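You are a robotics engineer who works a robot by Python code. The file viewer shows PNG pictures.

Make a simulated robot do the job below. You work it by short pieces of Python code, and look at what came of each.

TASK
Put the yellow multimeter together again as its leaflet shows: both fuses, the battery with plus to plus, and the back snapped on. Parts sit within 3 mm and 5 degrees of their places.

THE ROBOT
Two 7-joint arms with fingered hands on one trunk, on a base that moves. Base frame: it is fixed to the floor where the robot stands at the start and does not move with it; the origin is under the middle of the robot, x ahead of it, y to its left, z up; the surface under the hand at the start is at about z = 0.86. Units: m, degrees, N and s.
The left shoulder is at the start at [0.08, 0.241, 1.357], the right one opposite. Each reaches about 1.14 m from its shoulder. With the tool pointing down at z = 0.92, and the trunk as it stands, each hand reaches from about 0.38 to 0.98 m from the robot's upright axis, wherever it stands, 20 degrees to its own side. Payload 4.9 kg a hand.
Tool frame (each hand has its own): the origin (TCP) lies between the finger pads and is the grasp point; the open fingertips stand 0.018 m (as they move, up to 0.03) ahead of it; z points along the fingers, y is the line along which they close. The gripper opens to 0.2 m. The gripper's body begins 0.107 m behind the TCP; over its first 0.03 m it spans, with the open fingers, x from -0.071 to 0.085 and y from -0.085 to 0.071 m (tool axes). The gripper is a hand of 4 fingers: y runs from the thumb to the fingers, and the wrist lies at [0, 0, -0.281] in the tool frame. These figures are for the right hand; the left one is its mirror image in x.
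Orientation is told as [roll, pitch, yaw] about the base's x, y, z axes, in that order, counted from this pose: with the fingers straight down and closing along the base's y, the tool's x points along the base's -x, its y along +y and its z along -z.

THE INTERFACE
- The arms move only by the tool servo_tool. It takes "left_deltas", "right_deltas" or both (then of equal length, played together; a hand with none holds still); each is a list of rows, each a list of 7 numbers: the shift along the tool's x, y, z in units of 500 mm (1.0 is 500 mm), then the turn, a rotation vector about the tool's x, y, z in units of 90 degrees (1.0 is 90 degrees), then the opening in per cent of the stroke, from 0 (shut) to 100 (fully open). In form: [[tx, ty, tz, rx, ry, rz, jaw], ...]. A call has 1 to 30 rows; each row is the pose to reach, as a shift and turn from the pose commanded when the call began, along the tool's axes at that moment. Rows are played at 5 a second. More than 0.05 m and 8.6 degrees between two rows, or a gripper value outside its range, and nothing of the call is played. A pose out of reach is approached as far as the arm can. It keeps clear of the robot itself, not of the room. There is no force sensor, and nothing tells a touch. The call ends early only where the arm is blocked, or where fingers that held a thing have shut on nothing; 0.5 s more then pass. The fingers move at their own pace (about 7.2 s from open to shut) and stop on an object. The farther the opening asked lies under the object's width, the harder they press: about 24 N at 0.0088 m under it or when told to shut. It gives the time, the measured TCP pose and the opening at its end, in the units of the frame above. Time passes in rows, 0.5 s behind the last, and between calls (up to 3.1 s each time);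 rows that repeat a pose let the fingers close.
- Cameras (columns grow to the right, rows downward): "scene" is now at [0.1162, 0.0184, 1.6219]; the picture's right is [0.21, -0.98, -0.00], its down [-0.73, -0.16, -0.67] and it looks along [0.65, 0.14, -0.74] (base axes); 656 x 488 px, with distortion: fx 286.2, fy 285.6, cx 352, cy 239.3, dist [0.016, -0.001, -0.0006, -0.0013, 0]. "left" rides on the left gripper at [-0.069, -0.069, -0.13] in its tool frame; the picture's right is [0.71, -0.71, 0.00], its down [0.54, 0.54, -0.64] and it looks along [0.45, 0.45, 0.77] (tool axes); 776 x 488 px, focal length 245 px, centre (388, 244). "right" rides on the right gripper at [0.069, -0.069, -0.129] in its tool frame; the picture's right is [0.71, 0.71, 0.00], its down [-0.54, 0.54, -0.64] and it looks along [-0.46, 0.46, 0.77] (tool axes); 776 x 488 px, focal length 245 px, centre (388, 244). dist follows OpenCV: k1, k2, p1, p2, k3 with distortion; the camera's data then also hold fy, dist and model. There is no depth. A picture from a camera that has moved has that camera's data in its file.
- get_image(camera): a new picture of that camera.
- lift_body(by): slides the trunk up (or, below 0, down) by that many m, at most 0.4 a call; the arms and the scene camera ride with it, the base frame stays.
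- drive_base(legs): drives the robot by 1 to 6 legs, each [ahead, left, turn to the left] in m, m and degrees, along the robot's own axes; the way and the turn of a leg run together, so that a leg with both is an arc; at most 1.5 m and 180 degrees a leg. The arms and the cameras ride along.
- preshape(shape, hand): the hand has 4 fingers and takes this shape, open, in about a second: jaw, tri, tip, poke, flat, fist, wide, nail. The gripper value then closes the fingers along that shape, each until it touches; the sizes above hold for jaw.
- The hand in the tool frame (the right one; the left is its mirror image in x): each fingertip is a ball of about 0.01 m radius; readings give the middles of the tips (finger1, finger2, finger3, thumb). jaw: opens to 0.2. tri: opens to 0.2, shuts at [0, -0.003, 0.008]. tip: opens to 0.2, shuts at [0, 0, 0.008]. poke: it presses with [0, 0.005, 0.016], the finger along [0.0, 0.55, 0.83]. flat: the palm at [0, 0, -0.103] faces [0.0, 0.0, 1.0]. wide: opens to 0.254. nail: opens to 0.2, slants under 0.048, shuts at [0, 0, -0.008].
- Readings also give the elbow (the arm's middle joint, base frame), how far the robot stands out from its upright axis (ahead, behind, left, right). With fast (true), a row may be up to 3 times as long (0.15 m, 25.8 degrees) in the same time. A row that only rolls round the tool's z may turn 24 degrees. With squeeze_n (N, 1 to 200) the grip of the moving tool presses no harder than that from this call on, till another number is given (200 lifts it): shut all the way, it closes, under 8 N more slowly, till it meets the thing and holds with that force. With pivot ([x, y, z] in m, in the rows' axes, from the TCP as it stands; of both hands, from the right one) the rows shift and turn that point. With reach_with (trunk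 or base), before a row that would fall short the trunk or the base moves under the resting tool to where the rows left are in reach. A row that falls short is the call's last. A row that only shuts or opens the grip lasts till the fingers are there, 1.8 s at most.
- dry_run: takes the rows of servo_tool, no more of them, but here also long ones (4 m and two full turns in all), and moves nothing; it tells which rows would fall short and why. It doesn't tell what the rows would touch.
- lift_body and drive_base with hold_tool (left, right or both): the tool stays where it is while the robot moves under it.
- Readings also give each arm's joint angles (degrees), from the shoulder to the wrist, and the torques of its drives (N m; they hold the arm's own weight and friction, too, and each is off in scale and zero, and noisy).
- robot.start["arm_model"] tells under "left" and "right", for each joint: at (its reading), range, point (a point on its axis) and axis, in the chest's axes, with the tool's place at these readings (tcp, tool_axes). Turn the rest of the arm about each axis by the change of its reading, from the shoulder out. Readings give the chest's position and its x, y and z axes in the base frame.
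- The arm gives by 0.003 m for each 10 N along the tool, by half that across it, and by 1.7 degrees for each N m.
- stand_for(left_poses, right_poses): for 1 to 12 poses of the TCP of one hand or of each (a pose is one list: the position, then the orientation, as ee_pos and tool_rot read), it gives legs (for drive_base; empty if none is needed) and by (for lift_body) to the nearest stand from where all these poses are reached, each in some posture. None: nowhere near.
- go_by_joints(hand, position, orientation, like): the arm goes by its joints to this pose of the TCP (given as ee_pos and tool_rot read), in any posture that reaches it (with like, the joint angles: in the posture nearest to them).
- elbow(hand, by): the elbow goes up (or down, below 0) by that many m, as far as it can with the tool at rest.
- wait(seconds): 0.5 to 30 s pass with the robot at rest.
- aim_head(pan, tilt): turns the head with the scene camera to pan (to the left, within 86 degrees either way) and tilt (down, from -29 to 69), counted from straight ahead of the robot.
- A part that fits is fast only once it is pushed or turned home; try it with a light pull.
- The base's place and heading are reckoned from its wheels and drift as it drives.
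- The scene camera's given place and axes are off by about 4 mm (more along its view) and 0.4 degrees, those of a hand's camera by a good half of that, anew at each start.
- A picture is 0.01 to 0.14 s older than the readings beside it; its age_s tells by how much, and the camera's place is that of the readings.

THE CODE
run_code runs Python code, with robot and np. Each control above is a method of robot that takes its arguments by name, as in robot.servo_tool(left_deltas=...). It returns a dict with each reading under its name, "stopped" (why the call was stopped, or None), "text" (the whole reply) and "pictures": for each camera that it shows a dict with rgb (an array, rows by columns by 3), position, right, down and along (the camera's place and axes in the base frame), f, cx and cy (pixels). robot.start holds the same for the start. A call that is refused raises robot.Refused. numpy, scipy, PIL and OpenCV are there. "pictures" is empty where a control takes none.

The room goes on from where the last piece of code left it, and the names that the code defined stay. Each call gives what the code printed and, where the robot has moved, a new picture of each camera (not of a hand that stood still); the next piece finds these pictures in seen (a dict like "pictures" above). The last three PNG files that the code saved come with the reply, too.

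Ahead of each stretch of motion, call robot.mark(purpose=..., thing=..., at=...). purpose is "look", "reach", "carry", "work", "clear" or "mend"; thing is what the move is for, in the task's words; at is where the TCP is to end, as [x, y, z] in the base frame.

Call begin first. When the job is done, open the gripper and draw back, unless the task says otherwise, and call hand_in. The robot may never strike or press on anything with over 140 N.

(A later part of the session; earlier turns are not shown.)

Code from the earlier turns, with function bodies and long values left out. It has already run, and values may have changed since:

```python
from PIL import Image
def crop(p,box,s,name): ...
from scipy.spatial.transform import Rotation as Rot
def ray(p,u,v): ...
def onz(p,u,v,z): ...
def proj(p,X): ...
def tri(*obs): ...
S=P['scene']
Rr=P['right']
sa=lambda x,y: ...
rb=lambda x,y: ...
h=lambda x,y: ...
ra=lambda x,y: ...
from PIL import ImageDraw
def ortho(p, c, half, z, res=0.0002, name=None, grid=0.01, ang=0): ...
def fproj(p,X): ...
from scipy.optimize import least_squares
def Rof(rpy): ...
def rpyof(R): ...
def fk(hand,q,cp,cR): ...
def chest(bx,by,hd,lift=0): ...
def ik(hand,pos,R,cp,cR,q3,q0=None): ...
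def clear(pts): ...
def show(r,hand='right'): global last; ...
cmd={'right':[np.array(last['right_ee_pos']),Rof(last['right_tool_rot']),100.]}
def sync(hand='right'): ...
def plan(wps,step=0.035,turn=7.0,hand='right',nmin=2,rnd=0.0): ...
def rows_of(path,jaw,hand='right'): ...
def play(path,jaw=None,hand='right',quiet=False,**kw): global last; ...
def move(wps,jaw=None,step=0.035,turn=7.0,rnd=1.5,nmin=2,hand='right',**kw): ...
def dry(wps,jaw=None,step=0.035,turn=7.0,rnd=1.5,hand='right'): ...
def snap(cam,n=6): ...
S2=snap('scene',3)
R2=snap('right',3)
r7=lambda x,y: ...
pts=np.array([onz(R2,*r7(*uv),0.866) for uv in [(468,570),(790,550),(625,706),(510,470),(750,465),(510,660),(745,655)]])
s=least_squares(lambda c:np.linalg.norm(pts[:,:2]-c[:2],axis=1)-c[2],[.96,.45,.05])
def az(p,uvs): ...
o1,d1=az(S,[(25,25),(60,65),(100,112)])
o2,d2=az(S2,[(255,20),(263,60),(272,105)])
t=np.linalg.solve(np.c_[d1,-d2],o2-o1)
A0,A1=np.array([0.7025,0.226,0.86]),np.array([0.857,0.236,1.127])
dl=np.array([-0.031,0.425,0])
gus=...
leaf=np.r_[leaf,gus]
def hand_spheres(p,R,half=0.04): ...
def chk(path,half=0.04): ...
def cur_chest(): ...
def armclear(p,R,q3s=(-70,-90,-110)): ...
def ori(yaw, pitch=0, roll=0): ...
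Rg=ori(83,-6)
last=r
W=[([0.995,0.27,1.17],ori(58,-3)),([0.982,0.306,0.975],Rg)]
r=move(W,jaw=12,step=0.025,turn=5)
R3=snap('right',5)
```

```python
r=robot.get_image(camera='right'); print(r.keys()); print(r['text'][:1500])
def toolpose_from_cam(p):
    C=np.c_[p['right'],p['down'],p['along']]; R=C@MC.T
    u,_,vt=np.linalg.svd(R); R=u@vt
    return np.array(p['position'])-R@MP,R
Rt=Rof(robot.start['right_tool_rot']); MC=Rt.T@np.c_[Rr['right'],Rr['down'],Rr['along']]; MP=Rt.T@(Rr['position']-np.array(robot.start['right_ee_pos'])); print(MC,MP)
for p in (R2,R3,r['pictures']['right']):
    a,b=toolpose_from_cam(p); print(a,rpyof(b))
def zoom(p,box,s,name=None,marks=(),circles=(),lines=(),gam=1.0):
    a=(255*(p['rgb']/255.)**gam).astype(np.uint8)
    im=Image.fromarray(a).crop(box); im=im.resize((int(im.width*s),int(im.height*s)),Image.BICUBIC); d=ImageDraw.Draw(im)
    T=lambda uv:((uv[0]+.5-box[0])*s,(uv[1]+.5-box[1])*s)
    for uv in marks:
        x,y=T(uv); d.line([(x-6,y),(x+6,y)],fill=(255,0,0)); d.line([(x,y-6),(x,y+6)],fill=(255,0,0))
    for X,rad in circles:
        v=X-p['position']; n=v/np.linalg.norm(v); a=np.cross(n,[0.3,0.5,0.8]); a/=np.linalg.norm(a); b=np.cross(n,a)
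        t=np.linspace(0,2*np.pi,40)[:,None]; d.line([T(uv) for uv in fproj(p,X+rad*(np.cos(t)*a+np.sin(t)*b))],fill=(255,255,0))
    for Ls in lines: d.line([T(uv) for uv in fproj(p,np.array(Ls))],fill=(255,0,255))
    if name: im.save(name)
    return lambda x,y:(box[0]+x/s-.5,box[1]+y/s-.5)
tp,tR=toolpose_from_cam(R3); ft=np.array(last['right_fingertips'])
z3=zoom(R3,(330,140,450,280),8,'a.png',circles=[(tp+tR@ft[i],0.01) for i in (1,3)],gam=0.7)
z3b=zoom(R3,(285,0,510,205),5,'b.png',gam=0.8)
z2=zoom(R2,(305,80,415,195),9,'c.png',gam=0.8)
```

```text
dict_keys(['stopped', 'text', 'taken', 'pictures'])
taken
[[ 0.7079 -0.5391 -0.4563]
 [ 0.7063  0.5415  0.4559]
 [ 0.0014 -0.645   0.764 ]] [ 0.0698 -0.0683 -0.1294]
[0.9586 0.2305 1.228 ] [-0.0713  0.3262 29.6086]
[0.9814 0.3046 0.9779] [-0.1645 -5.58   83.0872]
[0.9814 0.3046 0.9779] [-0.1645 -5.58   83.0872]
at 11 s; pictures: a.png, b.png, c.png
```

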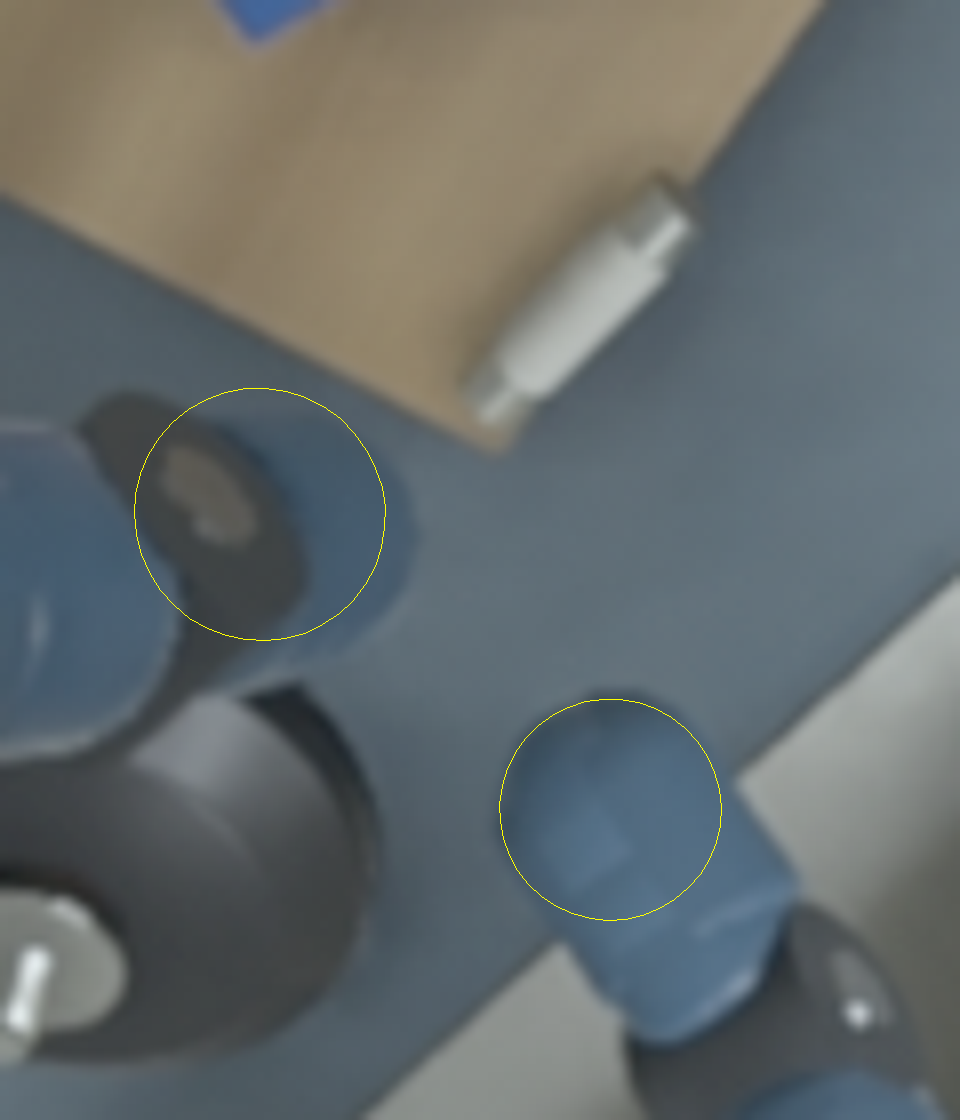

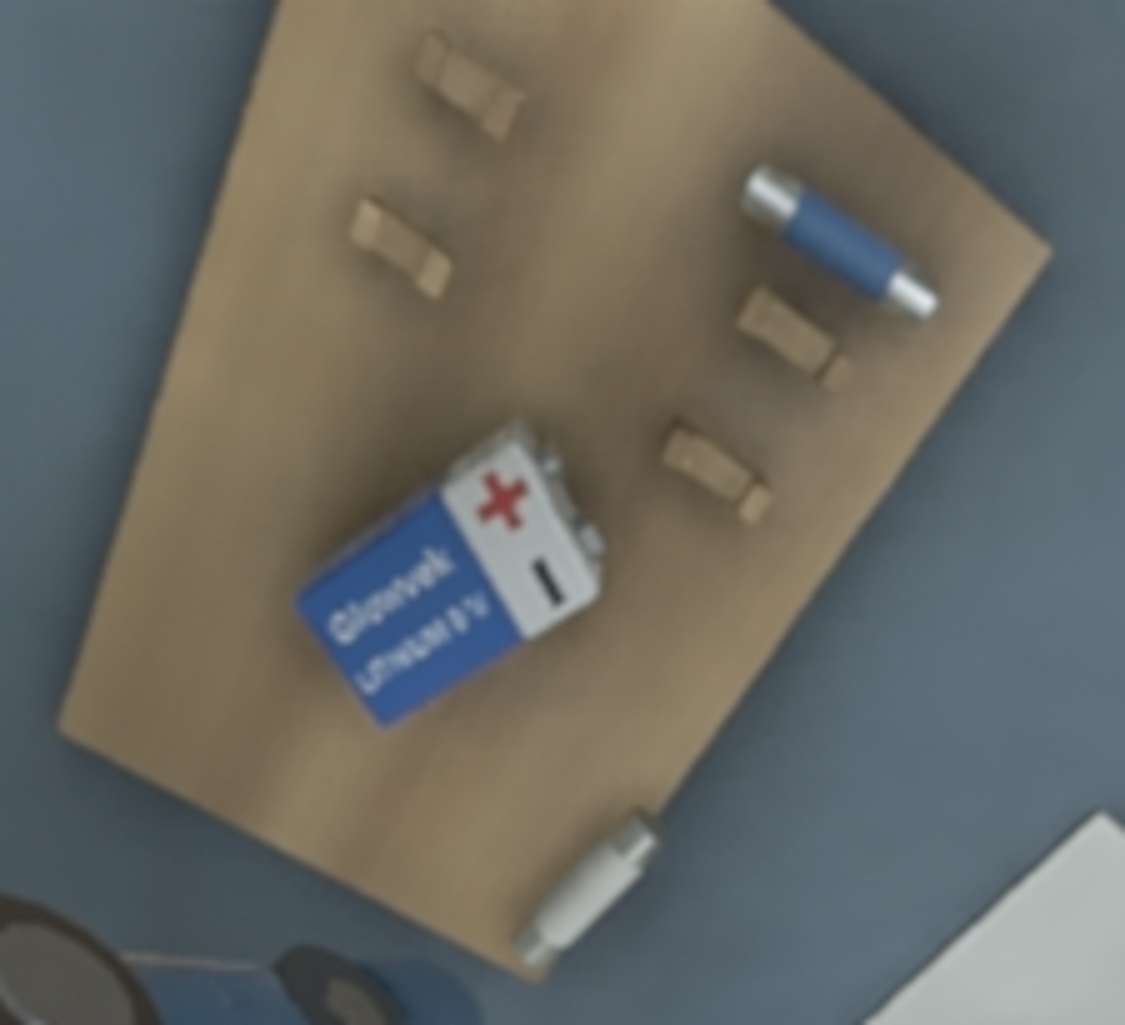

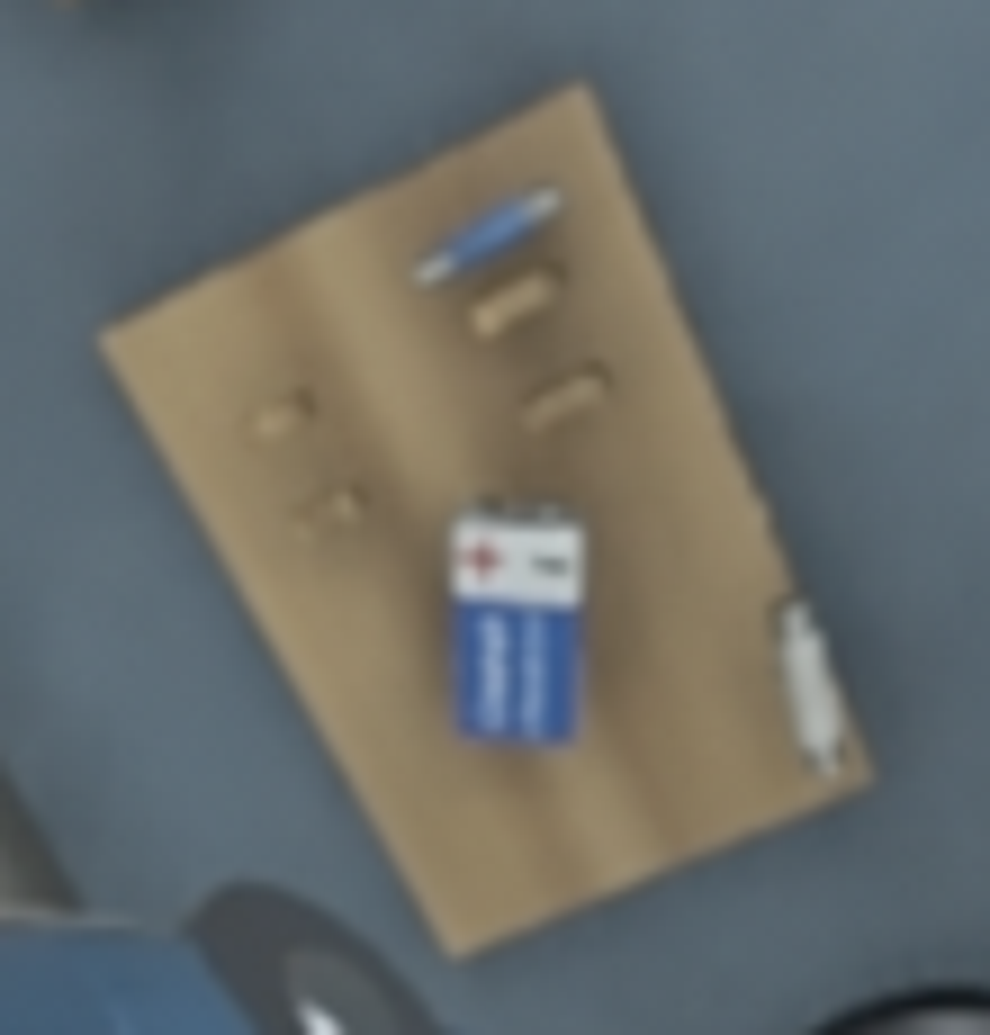

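```python
r=robot.dry_run(right_deltas=[[0,0,0,0,0,0,12]]); print(r['text']); print(r.keys())
print([(cmd['right'][0]+cmd['right'][1]@f) for f in ft])
for n,a,b in [('c near right',(1055,251),(586,78)),('c near left',(540,986),(877,781)),('c far left',(54,729),(455,965)),('plus',(503,500),(481,558)),('minus',(548,583),(551,565)),('sf',(841,245),(490,236)),('bf',(587,890),(810,687))]:
    print(n,tri((R3,*z3b(*a)),(R2,*z2(*b))))
print('leaf base',tri((R3,*z3b(1103,809)),(R2,290+398/3-.5,10+281/3-.5)))
print('stud',tri((R3,*z3(22,1020)),(R2,*r7(640,630))),tri((R3,*z3(36,960)),(R2,*r7(634,614))))
for z in (0.862,0.865,0.868):
    c=[onz(R3,*z3b(*a),z) for a in [(1055,251),(540,986),(54,729)]]; c2=[onz(R2,*z2(*a),z) for a in [(586,78),(877,781),(455,965),(97,338)]]
    print(z,np.linalg.norm(c[0]-c[1]),np.linalg.norm(c[2]-c[1]),[round(np.linalg.norm(c2[i]-c2[(i+1)%4]),4) for i in range(4)])
ortho(R3,(0.963,0.316),(0.02,0.03),0.870,res=0.00006,name='b.png',grid=0.005)
```

```text
every row is in reach
right fingertips at the last pose, as now bent (base frame): [[0.963, 0.162, 0.974], [0.961, 0.309, 0.969], [0.998, 0.448, 1.004], [1.002, 0.304, 0.969]]
dict_keys(['stopped', 'text', 'every row is in reach', 'right fingertips at the last pose, as now bent (base frame)', 'pictures'])
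[array([0.9644, 0.1615, 0.9725]), array([0.962 , 0.3101, 0.9675]), array([0.9991, 0.448 , 1.0026]), array([1.0042, 0.3039, 0.9678])]
c near right (array([0.9776, 0.1926, 0.8677]), [0.0021, 0.0021])
c near left (array([0.9569, 0.3375, 0.8733]), [0.001, 0.001])
c far left (array([1.0631, 0.3518, 0.8778]), [0.0001, 0.0001])
plus (array([1.0222, 0.2627, 0.8947]), [0.0017, 0.0017])
minus (array([1.0094, 0.2682, 0.8923]), [0.0014, 0.0014])
sf (array([1.0032, 0.2116, 0.8744]), [0.0018, 0.0018])
bf (array([0.9658, 0.311 , 0.8786]), [0.0011, 0.0011])
leaf base (array([0.8957, 0.2388, 0.8638]), [0.0014, 0.0014])
stud (array([0.9635, 0.4438, 0.9107]), [0.0003, 0.0003]) (array([0.9644, 0.445 , 0.8985]), [0.0004, 0.0004])
0.862 0.15247602679223002 0.1130469414038824 [np.float64(0.1514), np.float64(0.1118), np.float64(0.1526), np.float64(0.1117)]
0.865 0.15055486727783823 0.11162257842945293 [np.float64(0.1504), np.float64(0.1112), np.float64(0.1517), np.float64(0.111)]
0.868 0.14863370776344642 0.11019821545502348 [np.float64(0.1495), np.float64(0.1105), np.float64(0.1508), np.float64(0.1103)]
at 11 s; pictures: scene, b.png
```

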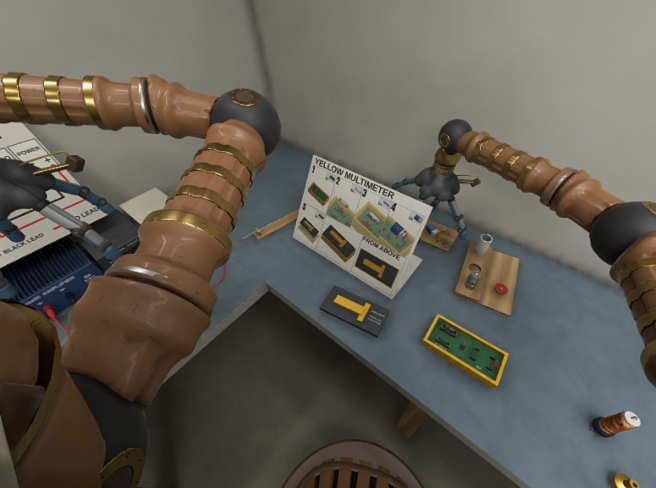

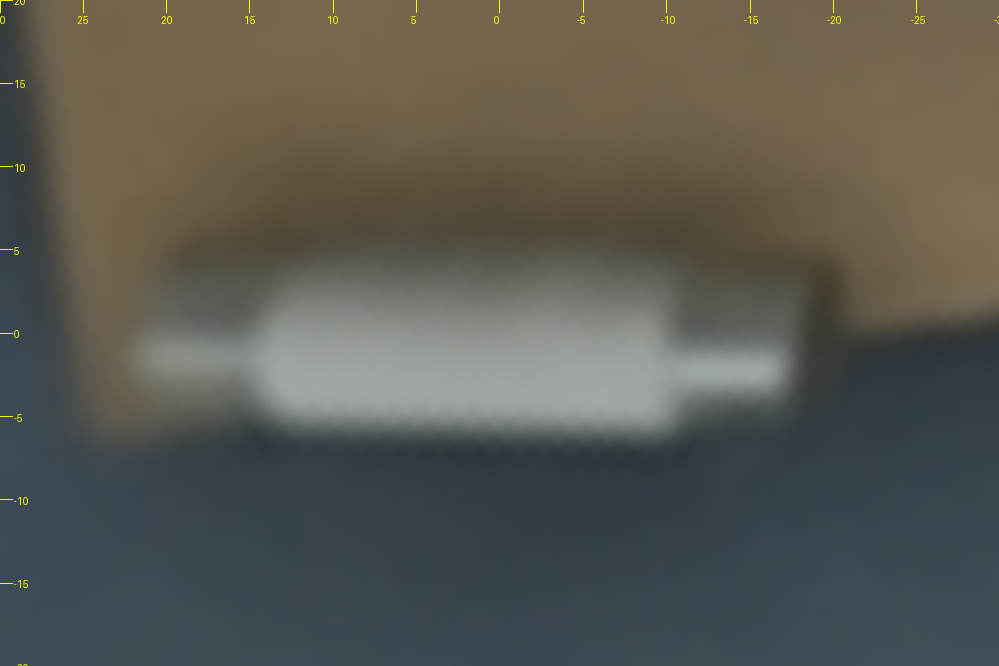

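```python
def orth(M):
    u,_,vt=np.linalg.svd(M); return u@vt
al=np.array([-0.4545,0.4545,0.766]); rt=np.array([1,1,0])/2**.5; MC0=orth(np.c_[rt,np.cross(al,rt),al]); MP0=np.array([0.069,-0.069,-0.1293]); print(MC0)
def toolcam(p,MP_=None,MC_=None):
    MP_=MP0 if MP_ is None else MP_; MC_=MC0 if MC_ is None else MC_
    return dict(rgb=p['rgb'],position=MP_,right=MC_[:,0],down=MC_[:,1],along=MC_[:,2],f=245.,cx=388.,cy=244.)
T0=toolcam(Rr); f0=np.array(robot.start['right_fingertips']); cs=[(f,0.01) for f in f0]
ims=[]
for i,b in enumerate([(170,55,270,135),(506,55,606,135),(255,265,355,345),(421,265,521,345)]):
    zoom(T0,b,6,'t.png',circles=cs,gam=0.75); ims.append(np.array(Image.open('t.png')))
Image.fromarray(np.vstack([np.hstack(ims[:2]),np.hstack(ims[2:])])).save('t.png')
```

```text
[[ 0.7071 -0.5417 -0.4545]
 [ 0.7071  0.5417  0.4545]
 [ 0.     -0.6428  0.766 ]]
at 11 s; pictures: t.png
```

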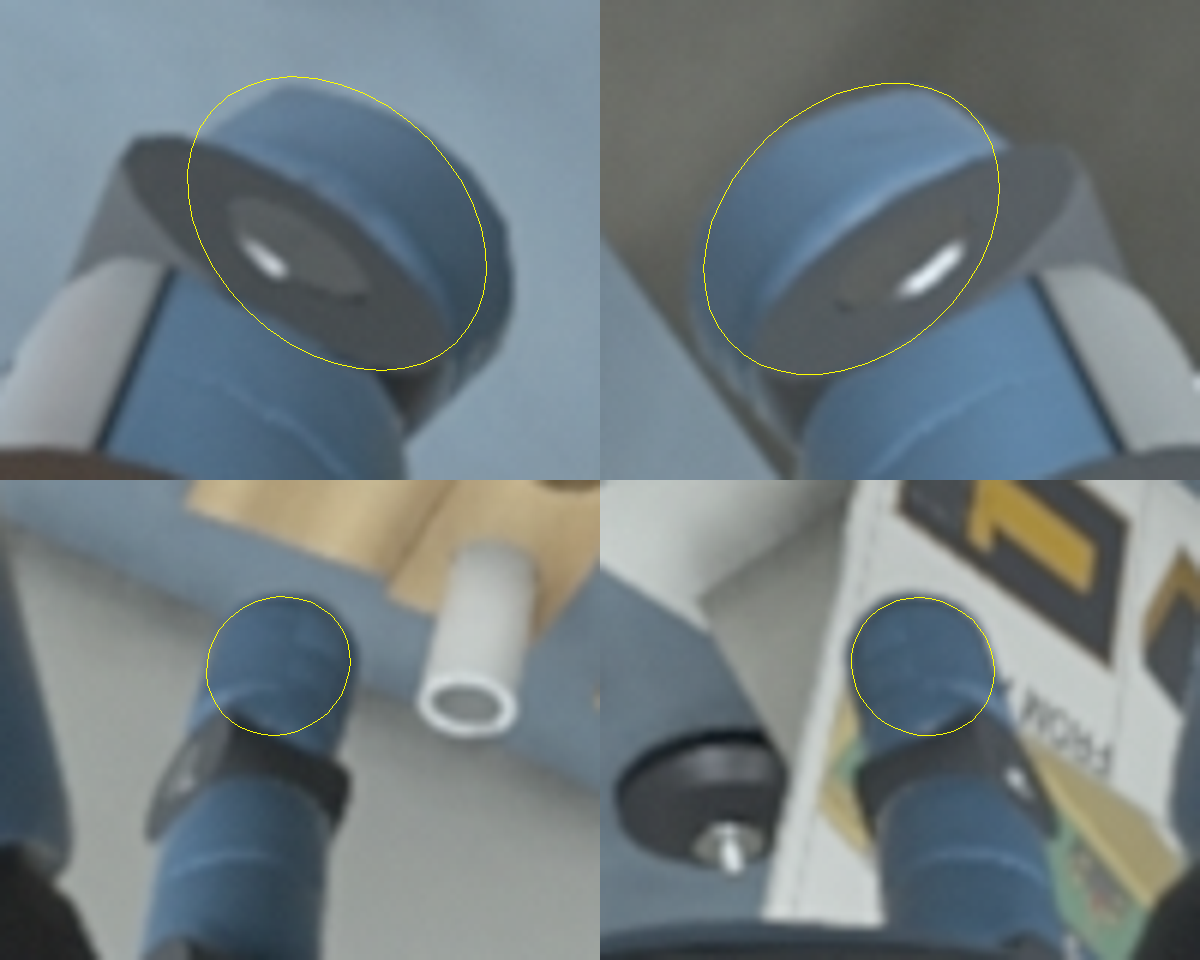

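```python
robot.mark(purpose='reach',thing='large fuse',at=[0.9645,0.3148,0.8855])
Rg=ori(84,-6)
r=move([([0.9655,0.316,0.900],Rg)],jaw=12,step=0.018)
R4=snap('right',5)
tp,tR=toolpose_from_cam(R4); print(tp,rpyof(tR)); ft=np.array(last['right_fingertips'])
z4=zoom(toolcam(R4),(320,150,460,290),8,'a.png',circles=[(ft[i],0.01) for i in (1,3)],gam=0.7)
z4b=zoom(R4,(230,0,560,300),3.5,'b.png',gam=0.8)
```

```text
t 12.4 stopped None
  ee_pos [0.9635, 0.315, 0.9016]
  tool_rot [-0.3, -5.9, 84.2]
  width 0.0249
  fingertips [[0.1462, -0.0002, -0.0126], [-0.0005, 0.0217, 0.0085], [-0.1466, -0.0004, -0.0139], [0.0003, -0.022, 0.0082]]
  joint angles [17.9, 75.9, -90.7, 61.9, 78.3, -76.7, -99.7]
  joint torques [0.32, 39.86, 13.73, 3.5, -0.38, 0.35, 0.03]
  elbow [0.8085, -0.1003, 1.2439]
  base [0.2022, -0.061, 29.7] chest [0.2078, -0.0554, 1.3557]
[0.9655 0.316  0.9022] [-0.3781 -5.6548 84.0449]
at 12 s; pictures: scene, right, a.png, b.png
```

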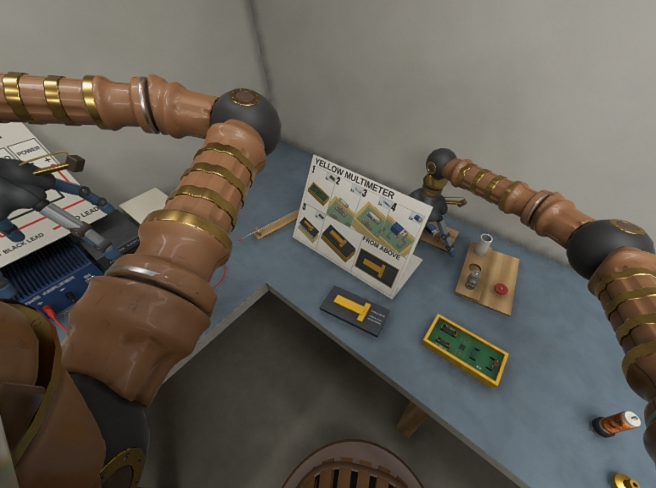

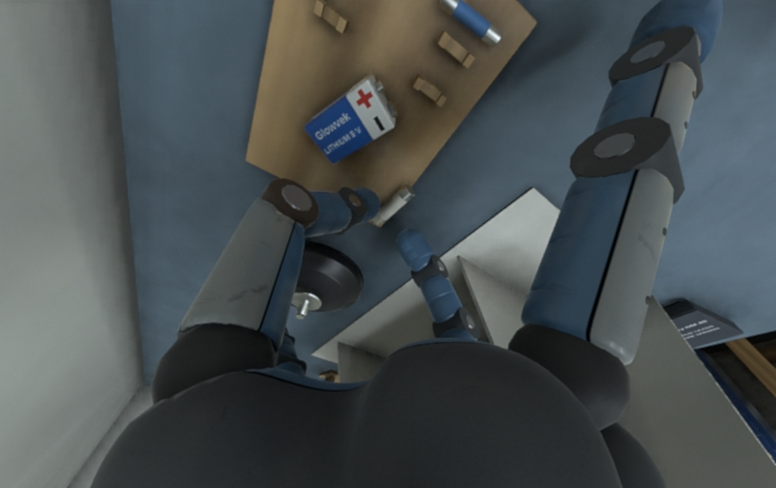

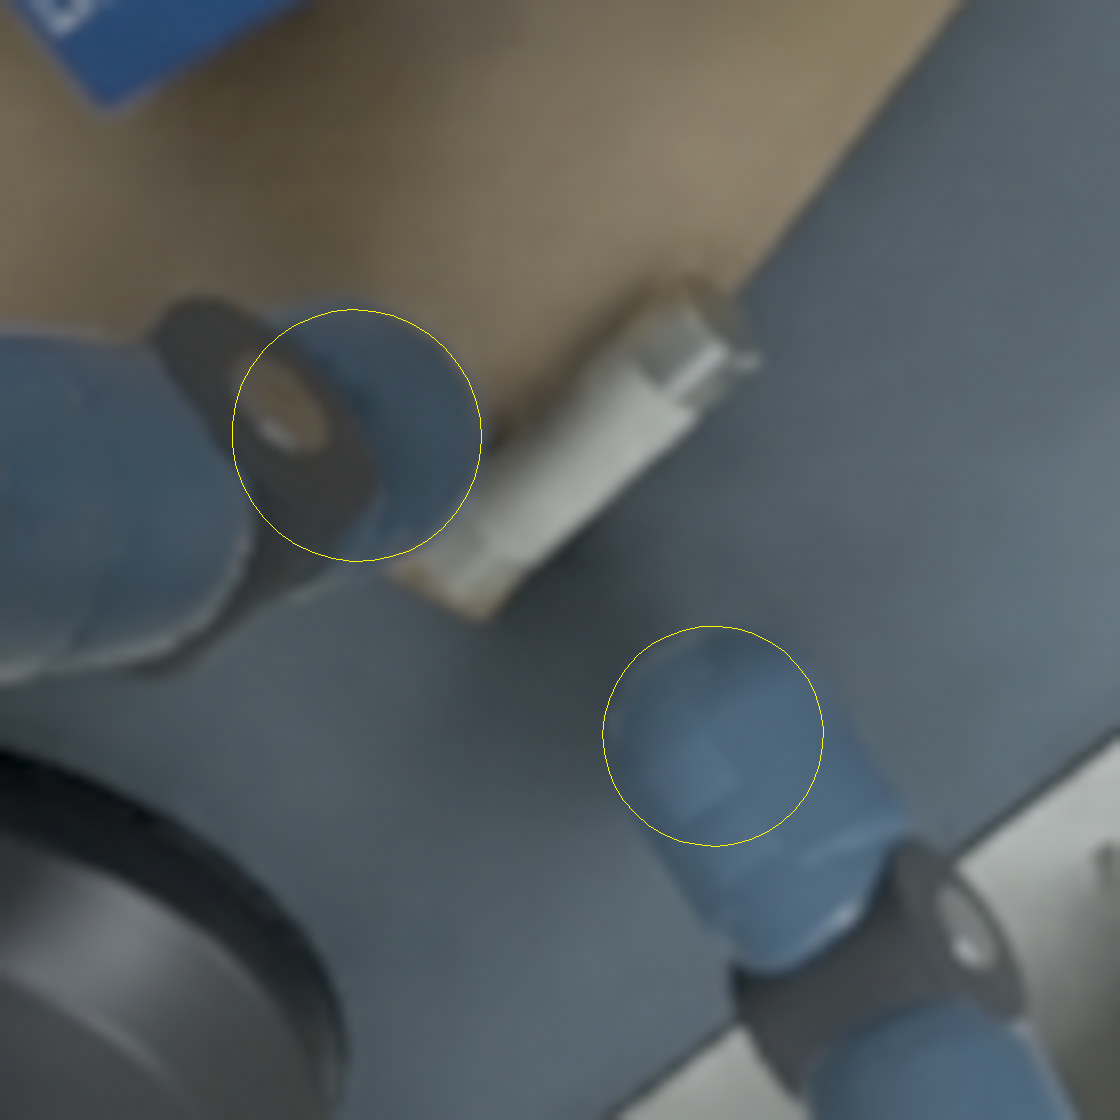

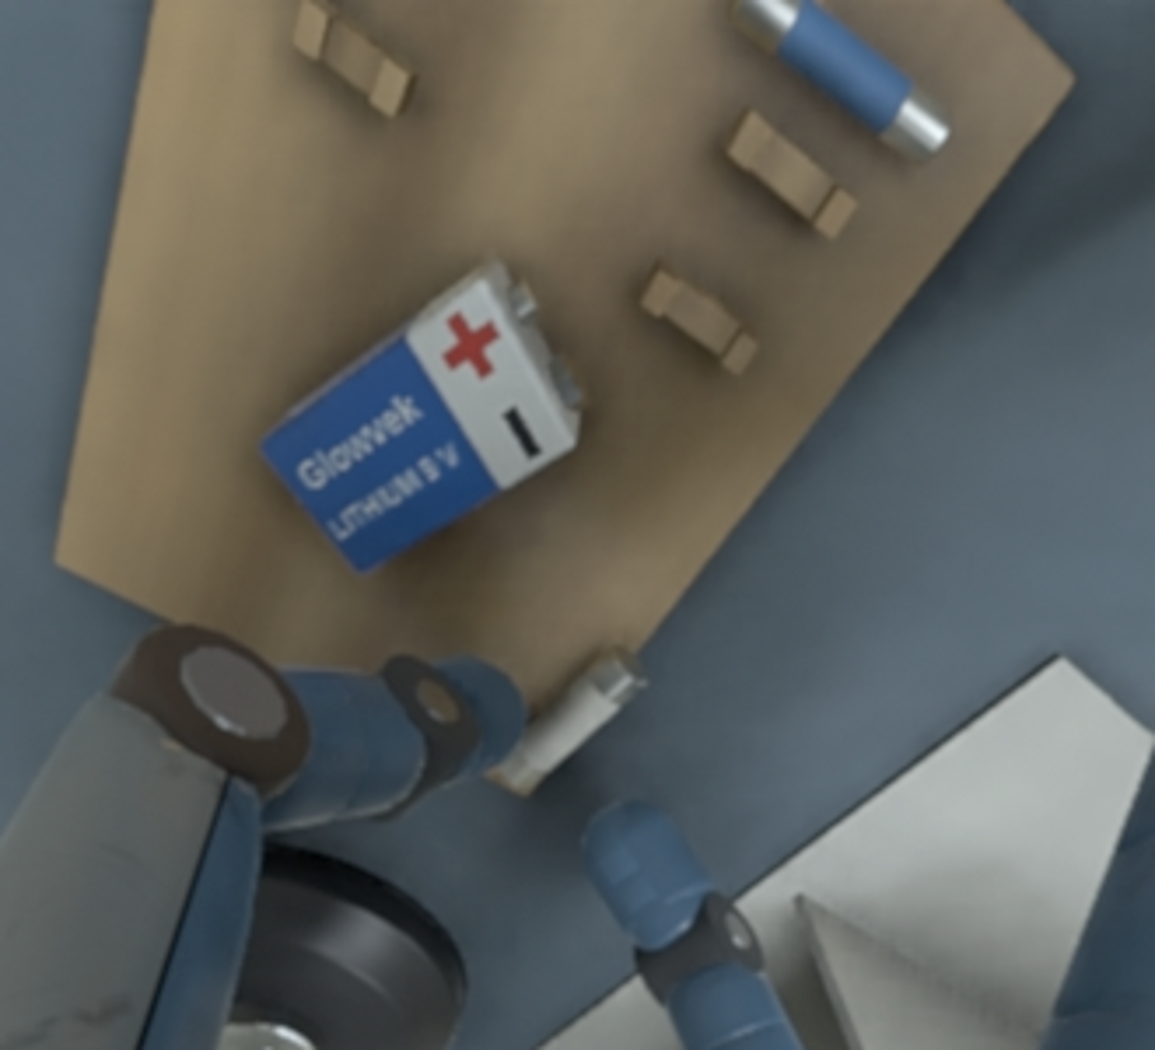

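```python
MC,MP=MC0,MP0
for p in (R2,R3,R4):
    a,b=toolpose_from_cam(p); print(a,rpyof(b))
c3=[z3b(*a) for a in [(1055,251),(540,986),(54,729)]]; c4=[z4b(1077,78),z4(481,624),z4b(53,562)]
for z in (0.862,0.865,0.868,0.871):
    a=[onz(R3,*c,z) for c in c3]; b=[onz(R4,*c,z) for c in c4]
    print(z,[round(float(np.linalg.norm(a[i]-a[i-1])),4) for i in range(3)],[round(float(np.linalg.norm(b[i]-b[i-1])),4) for i in range(3)])
for a,b in zip(c3,c4): print(tri((R3,*a),(R4,*b)))
print('plus',tri((R3,*z3b(503,500)),(R4,*z4b(471,346))),'minus',tri((R3,*z3b(548,583)),(R4,*z4b(521,432))))
print('leaf',tri((R3,*z3b(1103,809)),(R4,*z4b(1060,656))))
print('stud',tri((R3,*z3(22,1030)),(R4,300,317)))
ortho(R4,(0.963,0.316),(0.02,0.03),0.872,res=0.00006,name='b.png',grid=0.005)
tp,tR=toolpose_from_cam(R4); print('pinch middle',tp+tR@[0,0,0.008])
# wall: corner line in R4 and S2
zoom(R4,(0,300,200,488),5,'a.png')
```

```text
[0.9578 0.231  1.2284] [-0.0045  0.1494 29.6741]
[0.9805 0.3042 0.9782] [-0.1045 -5.7567 83.1534]
[0.9646 0.3156 0.9026] [-0.3183 -5.8312 84.1117]
0.862 [0.19, 0.1525, 0.113] [0.1914, 0.1544, 0.1133]
0.865 [0.1876, 0.1506, 0.1116] [0.1879, 0.1516, 0.1112]
0.868 [0.1852, 0.1486, 0.1102] [0.1844, 0.1487, 0.1091]
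0.871 [0.1828, 0.1467, 0.1088] [0.1808, 0.1459, 0.107]
(array([0.9754, 0.1939, 0.8629]), [0.0001, 0.0001])
(array([0.9563, 0.3403, 0.8703]), [0.0003, 0.0003])
(array([1.064 , 0.3586, 0.8668]), [0.0003, 0.0003])
plus (array([1.0212, 0.2665, 0.8869]), [0.0002, 0.0002]) minus (array([1.0088, 0.2706, 0.8889]), [0.0, 0.0])
leaf (array([0.8916, 0.2413, 0.858 ]), [0.0006, 0.0006])
stud (array([0.9659, 0.4373, 0.918 ]), [0.0005, 0.0005])
pinch middle [0.9647 0.3164 0.8946]
at 12 s; pictures: b.png, a.png
```

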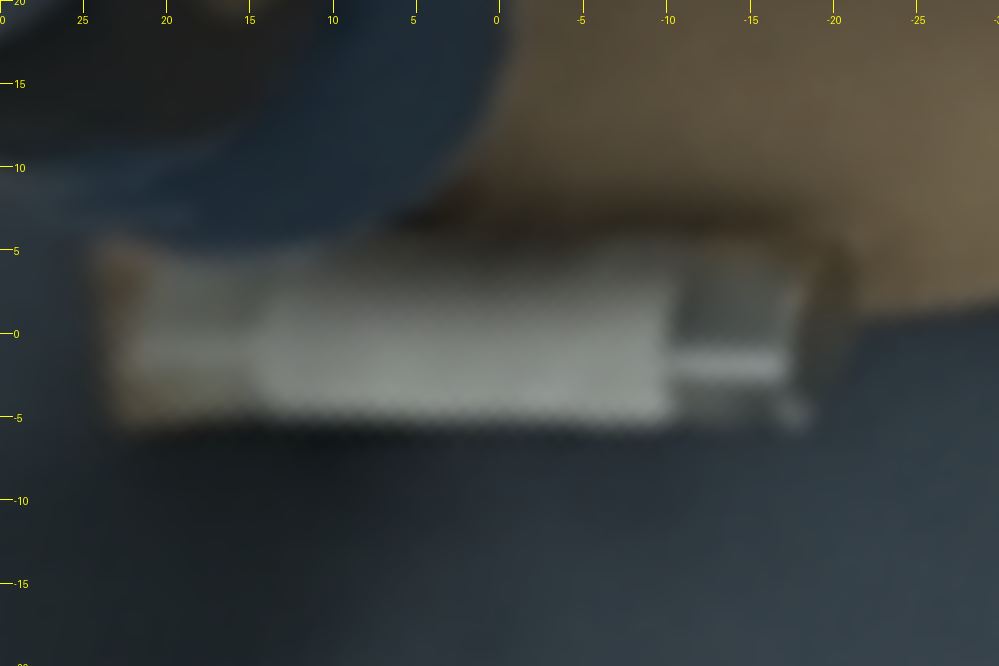

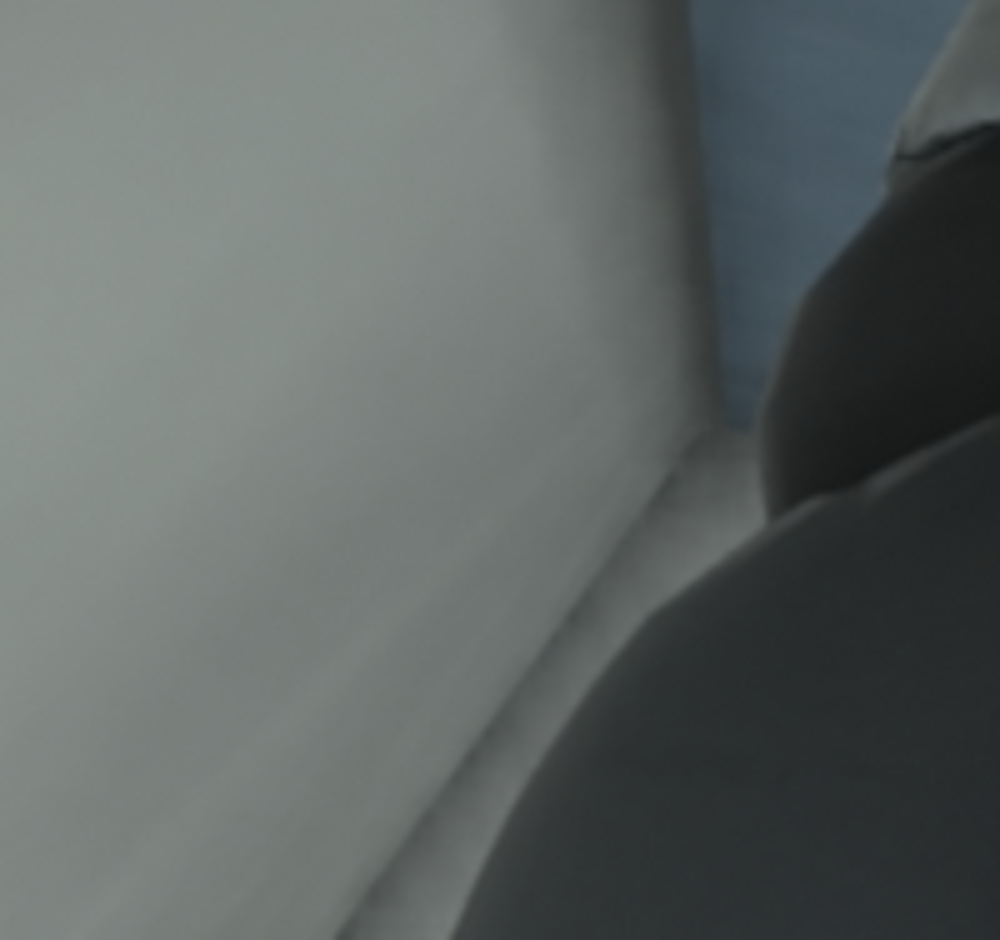

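```python
m3=zoom(R3,(290,205,390,290),10,'a.png',gam=0.7); m4=zoom(R4,(275,230,375,330),10,'b.png',gam=0.7)
w4=lambda x,y:(x/5-.5,300+y/5-.5)
print('table corner',onz(R4,*w4(725,428),0.86))
o1,d1=az(R4,[w4(690,447),w4(520,680),w4(335,935)])
for p,uvs in [(S,[(25,25),(60,65),(100,112)]),(S2,[(255,20),(263,60),(272,105)])]:
    o2,d2=az(p,uvs); t=np.linalg.solve(np.c_[d1,-d2],o2-o1); print('wall corner',o1+t[0]*d1)
for uv in [(108,0),(120,120),(133,260)]: print(onz(R4,*uv,0.86))
```

```text
table corner [1.0866 1.2359 0.86  ]
wall corner [1.1053 1.3782]
wall corner [1.0965 1.2527]
[1.1468 0.3225 0.86  ]
[1.1418 0.393  0.86  ]
[1.1297 0.5763 0.86  ]
at 12 s; pictures: a.png, b.png
```

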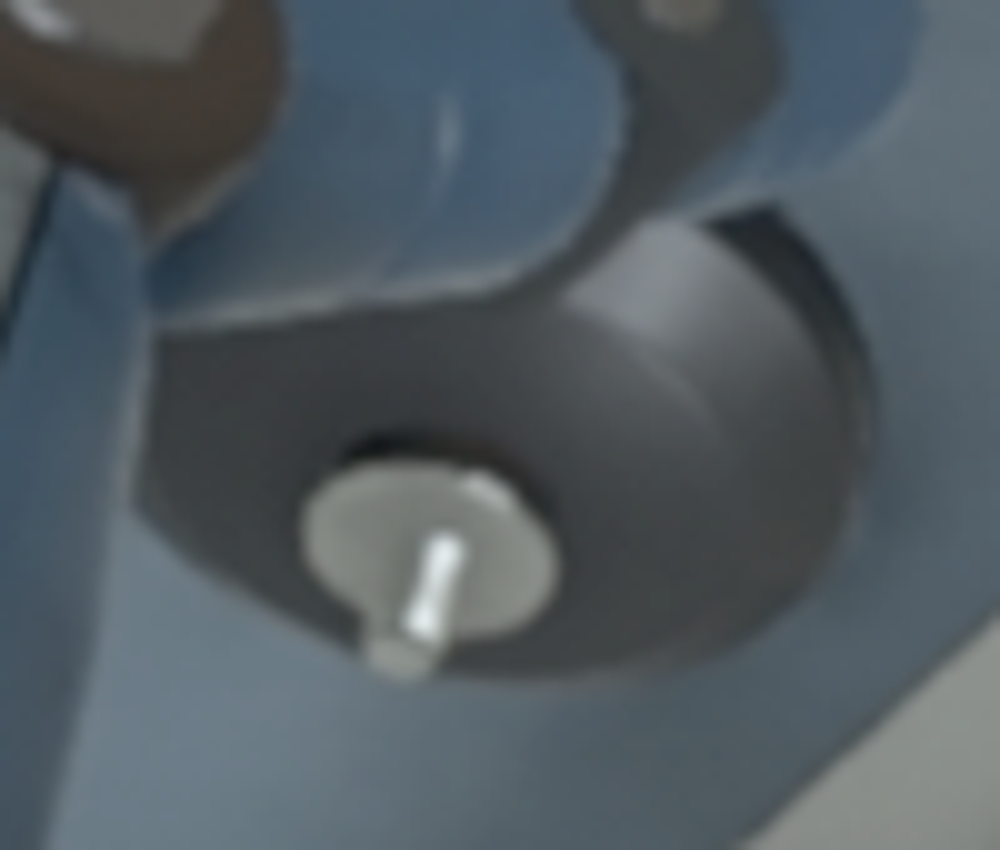

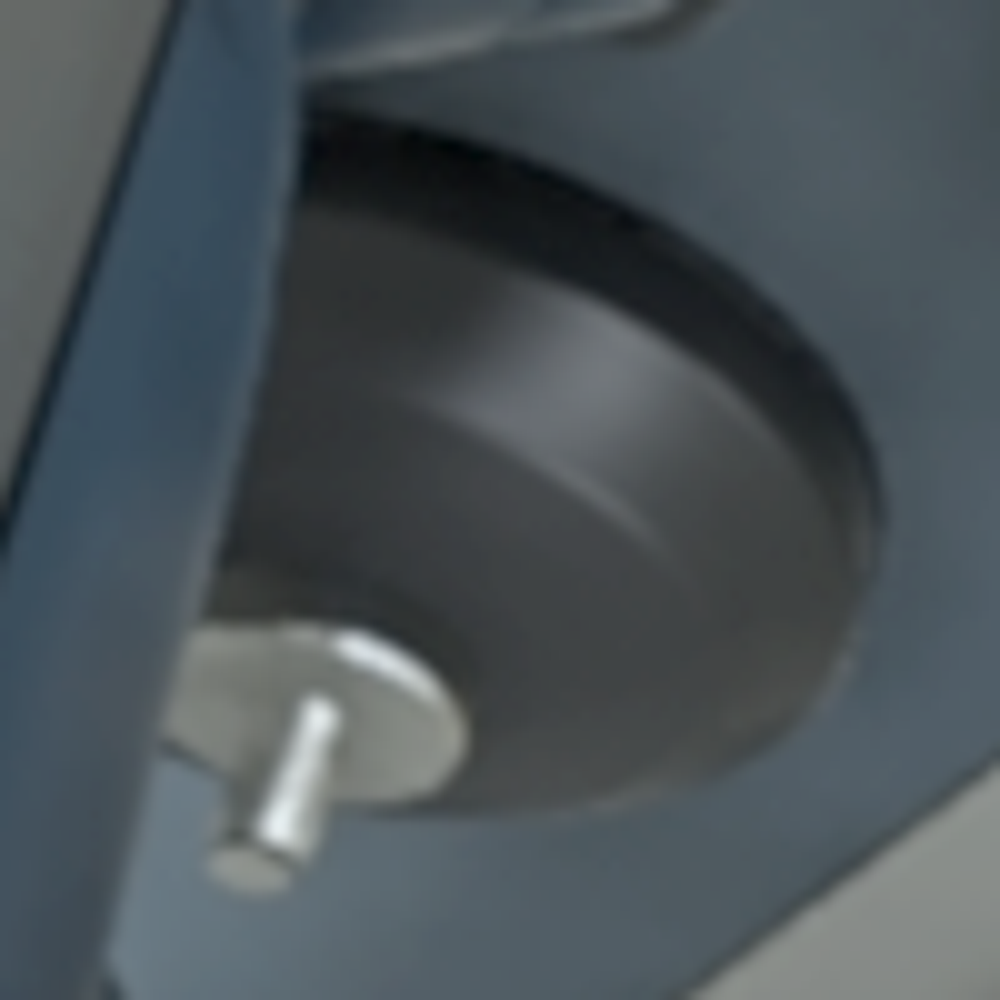

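```python
st=tri((R3,*m3(402,658)),(R4,*m4(249,868))); print('stud top',st,'disc',tri((R3,*m3(431,548)),(R4,*m4(300,712))))
pts=np.array([onz(R4,*m4(*uv),0.8595) for uv in [(320,103),(450,128),(600,195),(750,305),(850,420),(885,520)]]+[onz(R3,*m3(*uv),0.8595) for uv in [(775,203),(835,280),(873,370)]])
s=least_squares(lambda c:np.linalg.norm(pts[:,:2]-c[:2],axis=1)-0.055,[.96,.45]); print('base centre',s.x,s.fun)
for uv in [(249,868),(300,712)]:
    o,d=ray(R4,*m4(*uv)); print(o+d*(s.x[1]-o[1])/d[1])
for yw,pt in [(84,-6),(82,-7),(80,-7),(80,-8),(78,-6)]:
    R=ori(yw,pt); p=np.array([0.9635,0.3152,0.8855])
    tip=p+R@[-0.1466,0,-0.0135]; seg=tip+np.linspace(0,0.06,31)[:,None]*(R@[0.64,0,-0.77])
    stud=np.array([[0.9635,0.442,z] for z in np.linspace(0.9,0.916,9)])
    print(yw,pt,tip,'gap',np.linalg.norm(seg[:,None]-stud[None],axis=2).min()-0.0105-0.005,'low tip',p+R@[0.146,0,-0.0126])
```

```text
stud top (array([0.9625, 0.454 , 0.9091]), [0.0002, 0.0002]) disc (array([0.964 , 0.4512, 0.8934]), [0.0001, 0.0001])
base centre [0.9637 0.4545] [ 0.0005  0.0007 -0.0007 -0.0018 -0.0006  0.0006  0.0007  0.0004  0.0007]
[0.9626 0.4545 0.9088]
[0.9632 0.4545 0.8915]
84 -6 [0.9786 0.4588 0.9142] gap 0.002054640743674524 low tip [0.9482 0.1695 0.8828]
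82 -7 [0.9835 0.4577 0.9168] gap 0.006490491512393173 low tip [0.9431 0.1702 0.8802]
80 -7 [0.9885 0.4569 0.9168] gap 0.01037534599809456 low tip [0.9381 0.171  0.8802]
80 -8 [0.9884 0.4563 0.9193] gap 0.01104268222759407 low tip [0.9381 0.1711 0.8777]
78 -6 [0.9935 0.4564 0.9142] gap 0.013875580579227918 low tip [0.933  0.1719 0.8828]
at 12 s; pictures: none, as the robot has not moved
```

```python
Rg=ori(81,-4.5)
r=play([(np.array([0.965,0.316,0.896]),ori(82,-5.5)),(np.array([0.9645,0.3159,0.888]),Rg),(np.array([0.9645,0.3159,0.8826]),Rg)],jaw=12)
R5=snap('right',5)
tp,tR=toolpose_from_cam(R5); print(tp,rpyof(tR),'pinch',tp+tR@[0,0,0.008]); ft=np.array(last['right_fingertips'])
z5=zoom(toolcam(R5),(320,150,460,290),7,'a.png',circles=[(ft[i],0.01) for i in (1,3)],gam=0.7)
ortho(R5,(0.963,0.316),(0.02,0.03),0.872,res=0.00006,name='b.png',grid=0.005)
```

```text
t 13.5 stopped None
  ee_pos [0.9644, 0.3155, 0.8878]
  tool_rot [-0.4, -4.6, 80.8]
  width 0.0253
  fingertips [[0.1462, -0.0002, -0.0126], [-0.0005, 0.0217, 0.0085], [-0.1466, -0.0004, -0.0139], [-0.0006, -0.0194, 0.0069]]
  joint angles [16.3, 75.0, -90.7, 59.3, 77.5, -76.9, -97.1]
  joint torques [-2.69, 33.92, 9.75, 2.8, 0.56, 0.41, 0.03]
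  elbow [0.8043, -0.0893, 1.2398]
  base [0.2022, -0.0611, 29.7] chest [0.206, -0.0559, 1.3558]
[0.9649 0.3146 0.889 ] [-0.3066 -4.6678 80.8106] pinch [0.9651 0.3152 0.881 ]
at 13 s; pictures: scene, right, a.png, b.png
```

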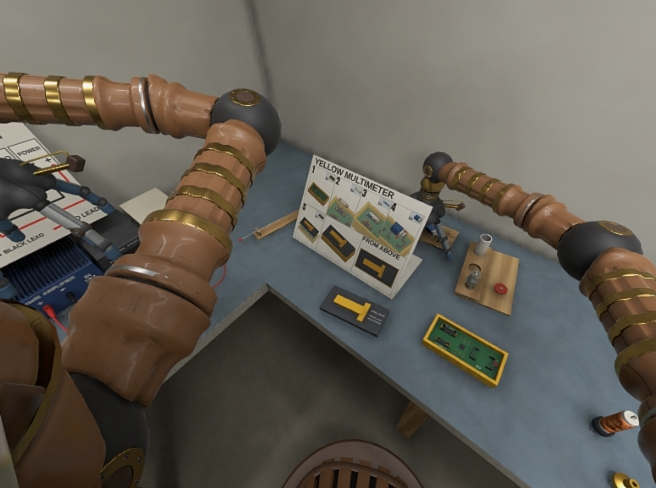

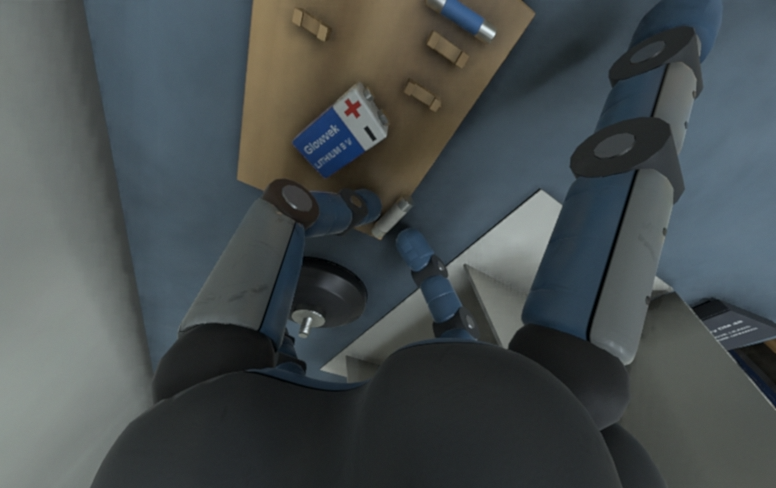

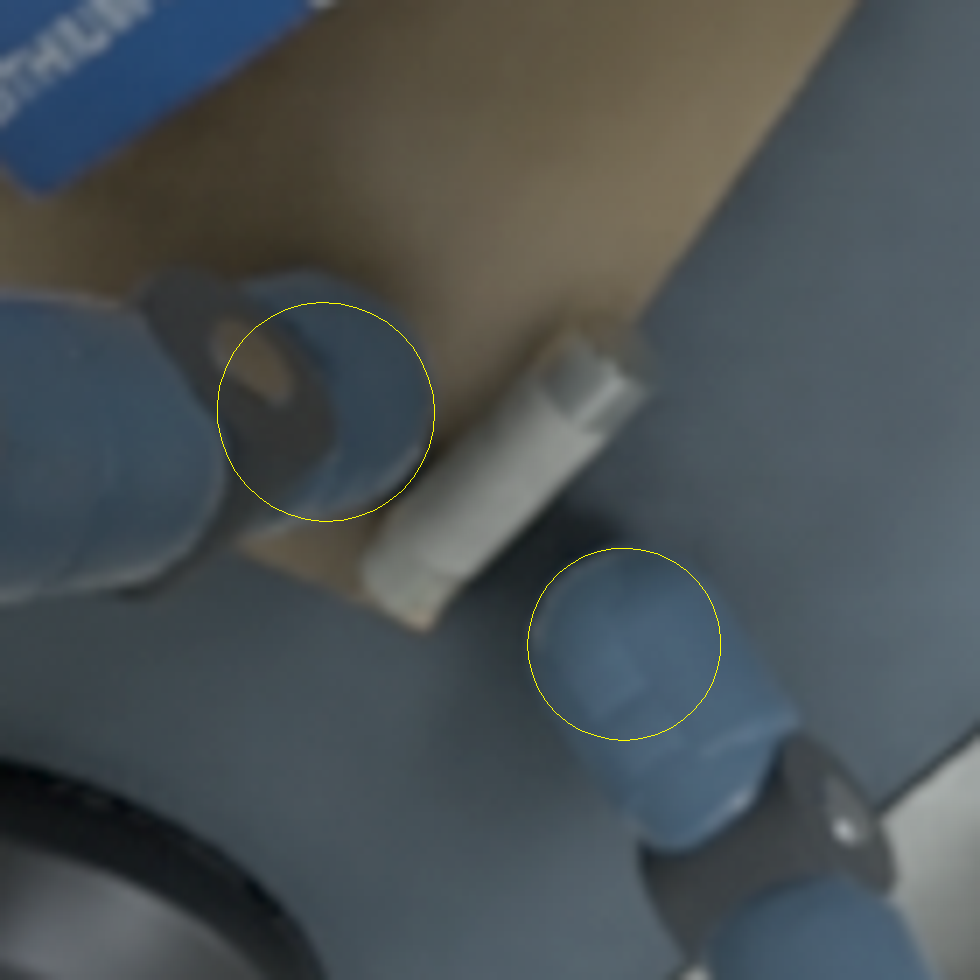

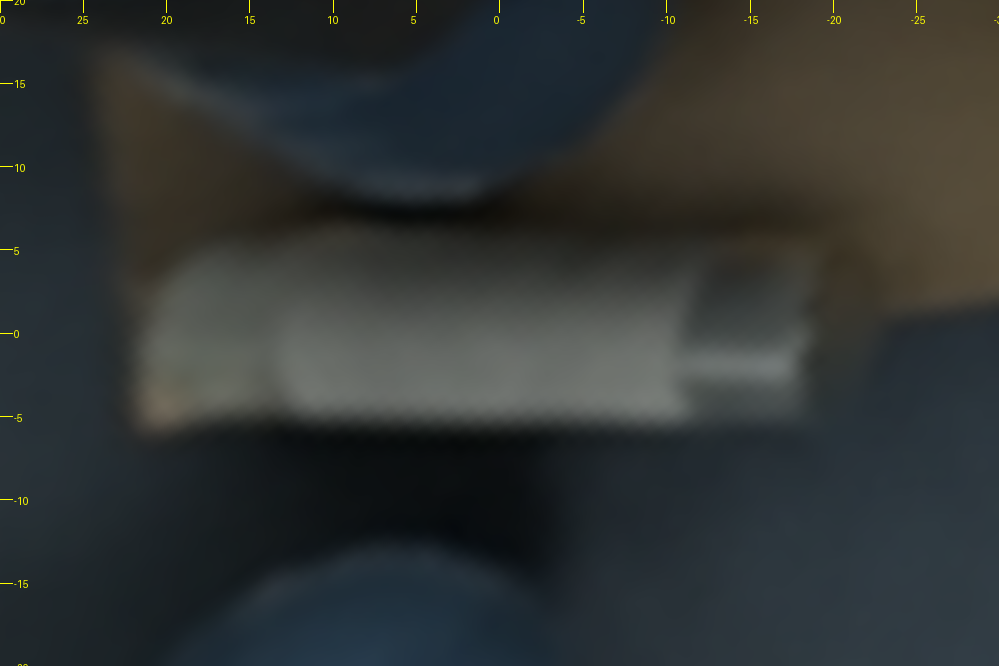

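```python
p=np.array([0.964,0.3162,0.8858])
r=play([(p,Rg)]*4,jaw=[12,0,0,0],squeeze_n=6)
R6=snap('right',5)
tp,tR=toolpose_from_cam(R6); print(tp,rpyof(tR),'pinch',tp+tR@[0,0,0.008]); ft=np.array(last['right_fingertips'])
z6=zoom(toolcam(R6),(320,150,460,290),7,'a.png',circles=[(ft[i],0.01) for i in (1,3)],gam=0.7)
```

```text
t 15.6 stopped None
  ee_pos [0.9637, 0.316, 0.8888]
  tool_rot [0.0, -4.7, 80.9]
  width 0.0023
  fingertips [[0.131, 0.0001, -0.0022], [0.0001, 0.0111, 0.0084], [-0.1312, -0.0006, -0.0005], [-0.0002, -0.0115, 0.0083]]
  joint angles [16.5, 75.0, -90.6, 59.5, 77.7, -77.1, -97.3]
  joint torques [0.24, 36.74, 12.03, 1.94, -0.03, 0.09, 0.0]
  elbow [0.8013, -0.0905, 1.2368]
  base [0.2022, -0.061, 29.7] chest [0.2063, -0.0554, 1.3556]
[0.9642 0.3155 0.8899] [-0.1349 -4.6084 80.8299] pinch [0.9643 0.3161 0.8819]
at 16 s; pictures: scene, right, a.png
```

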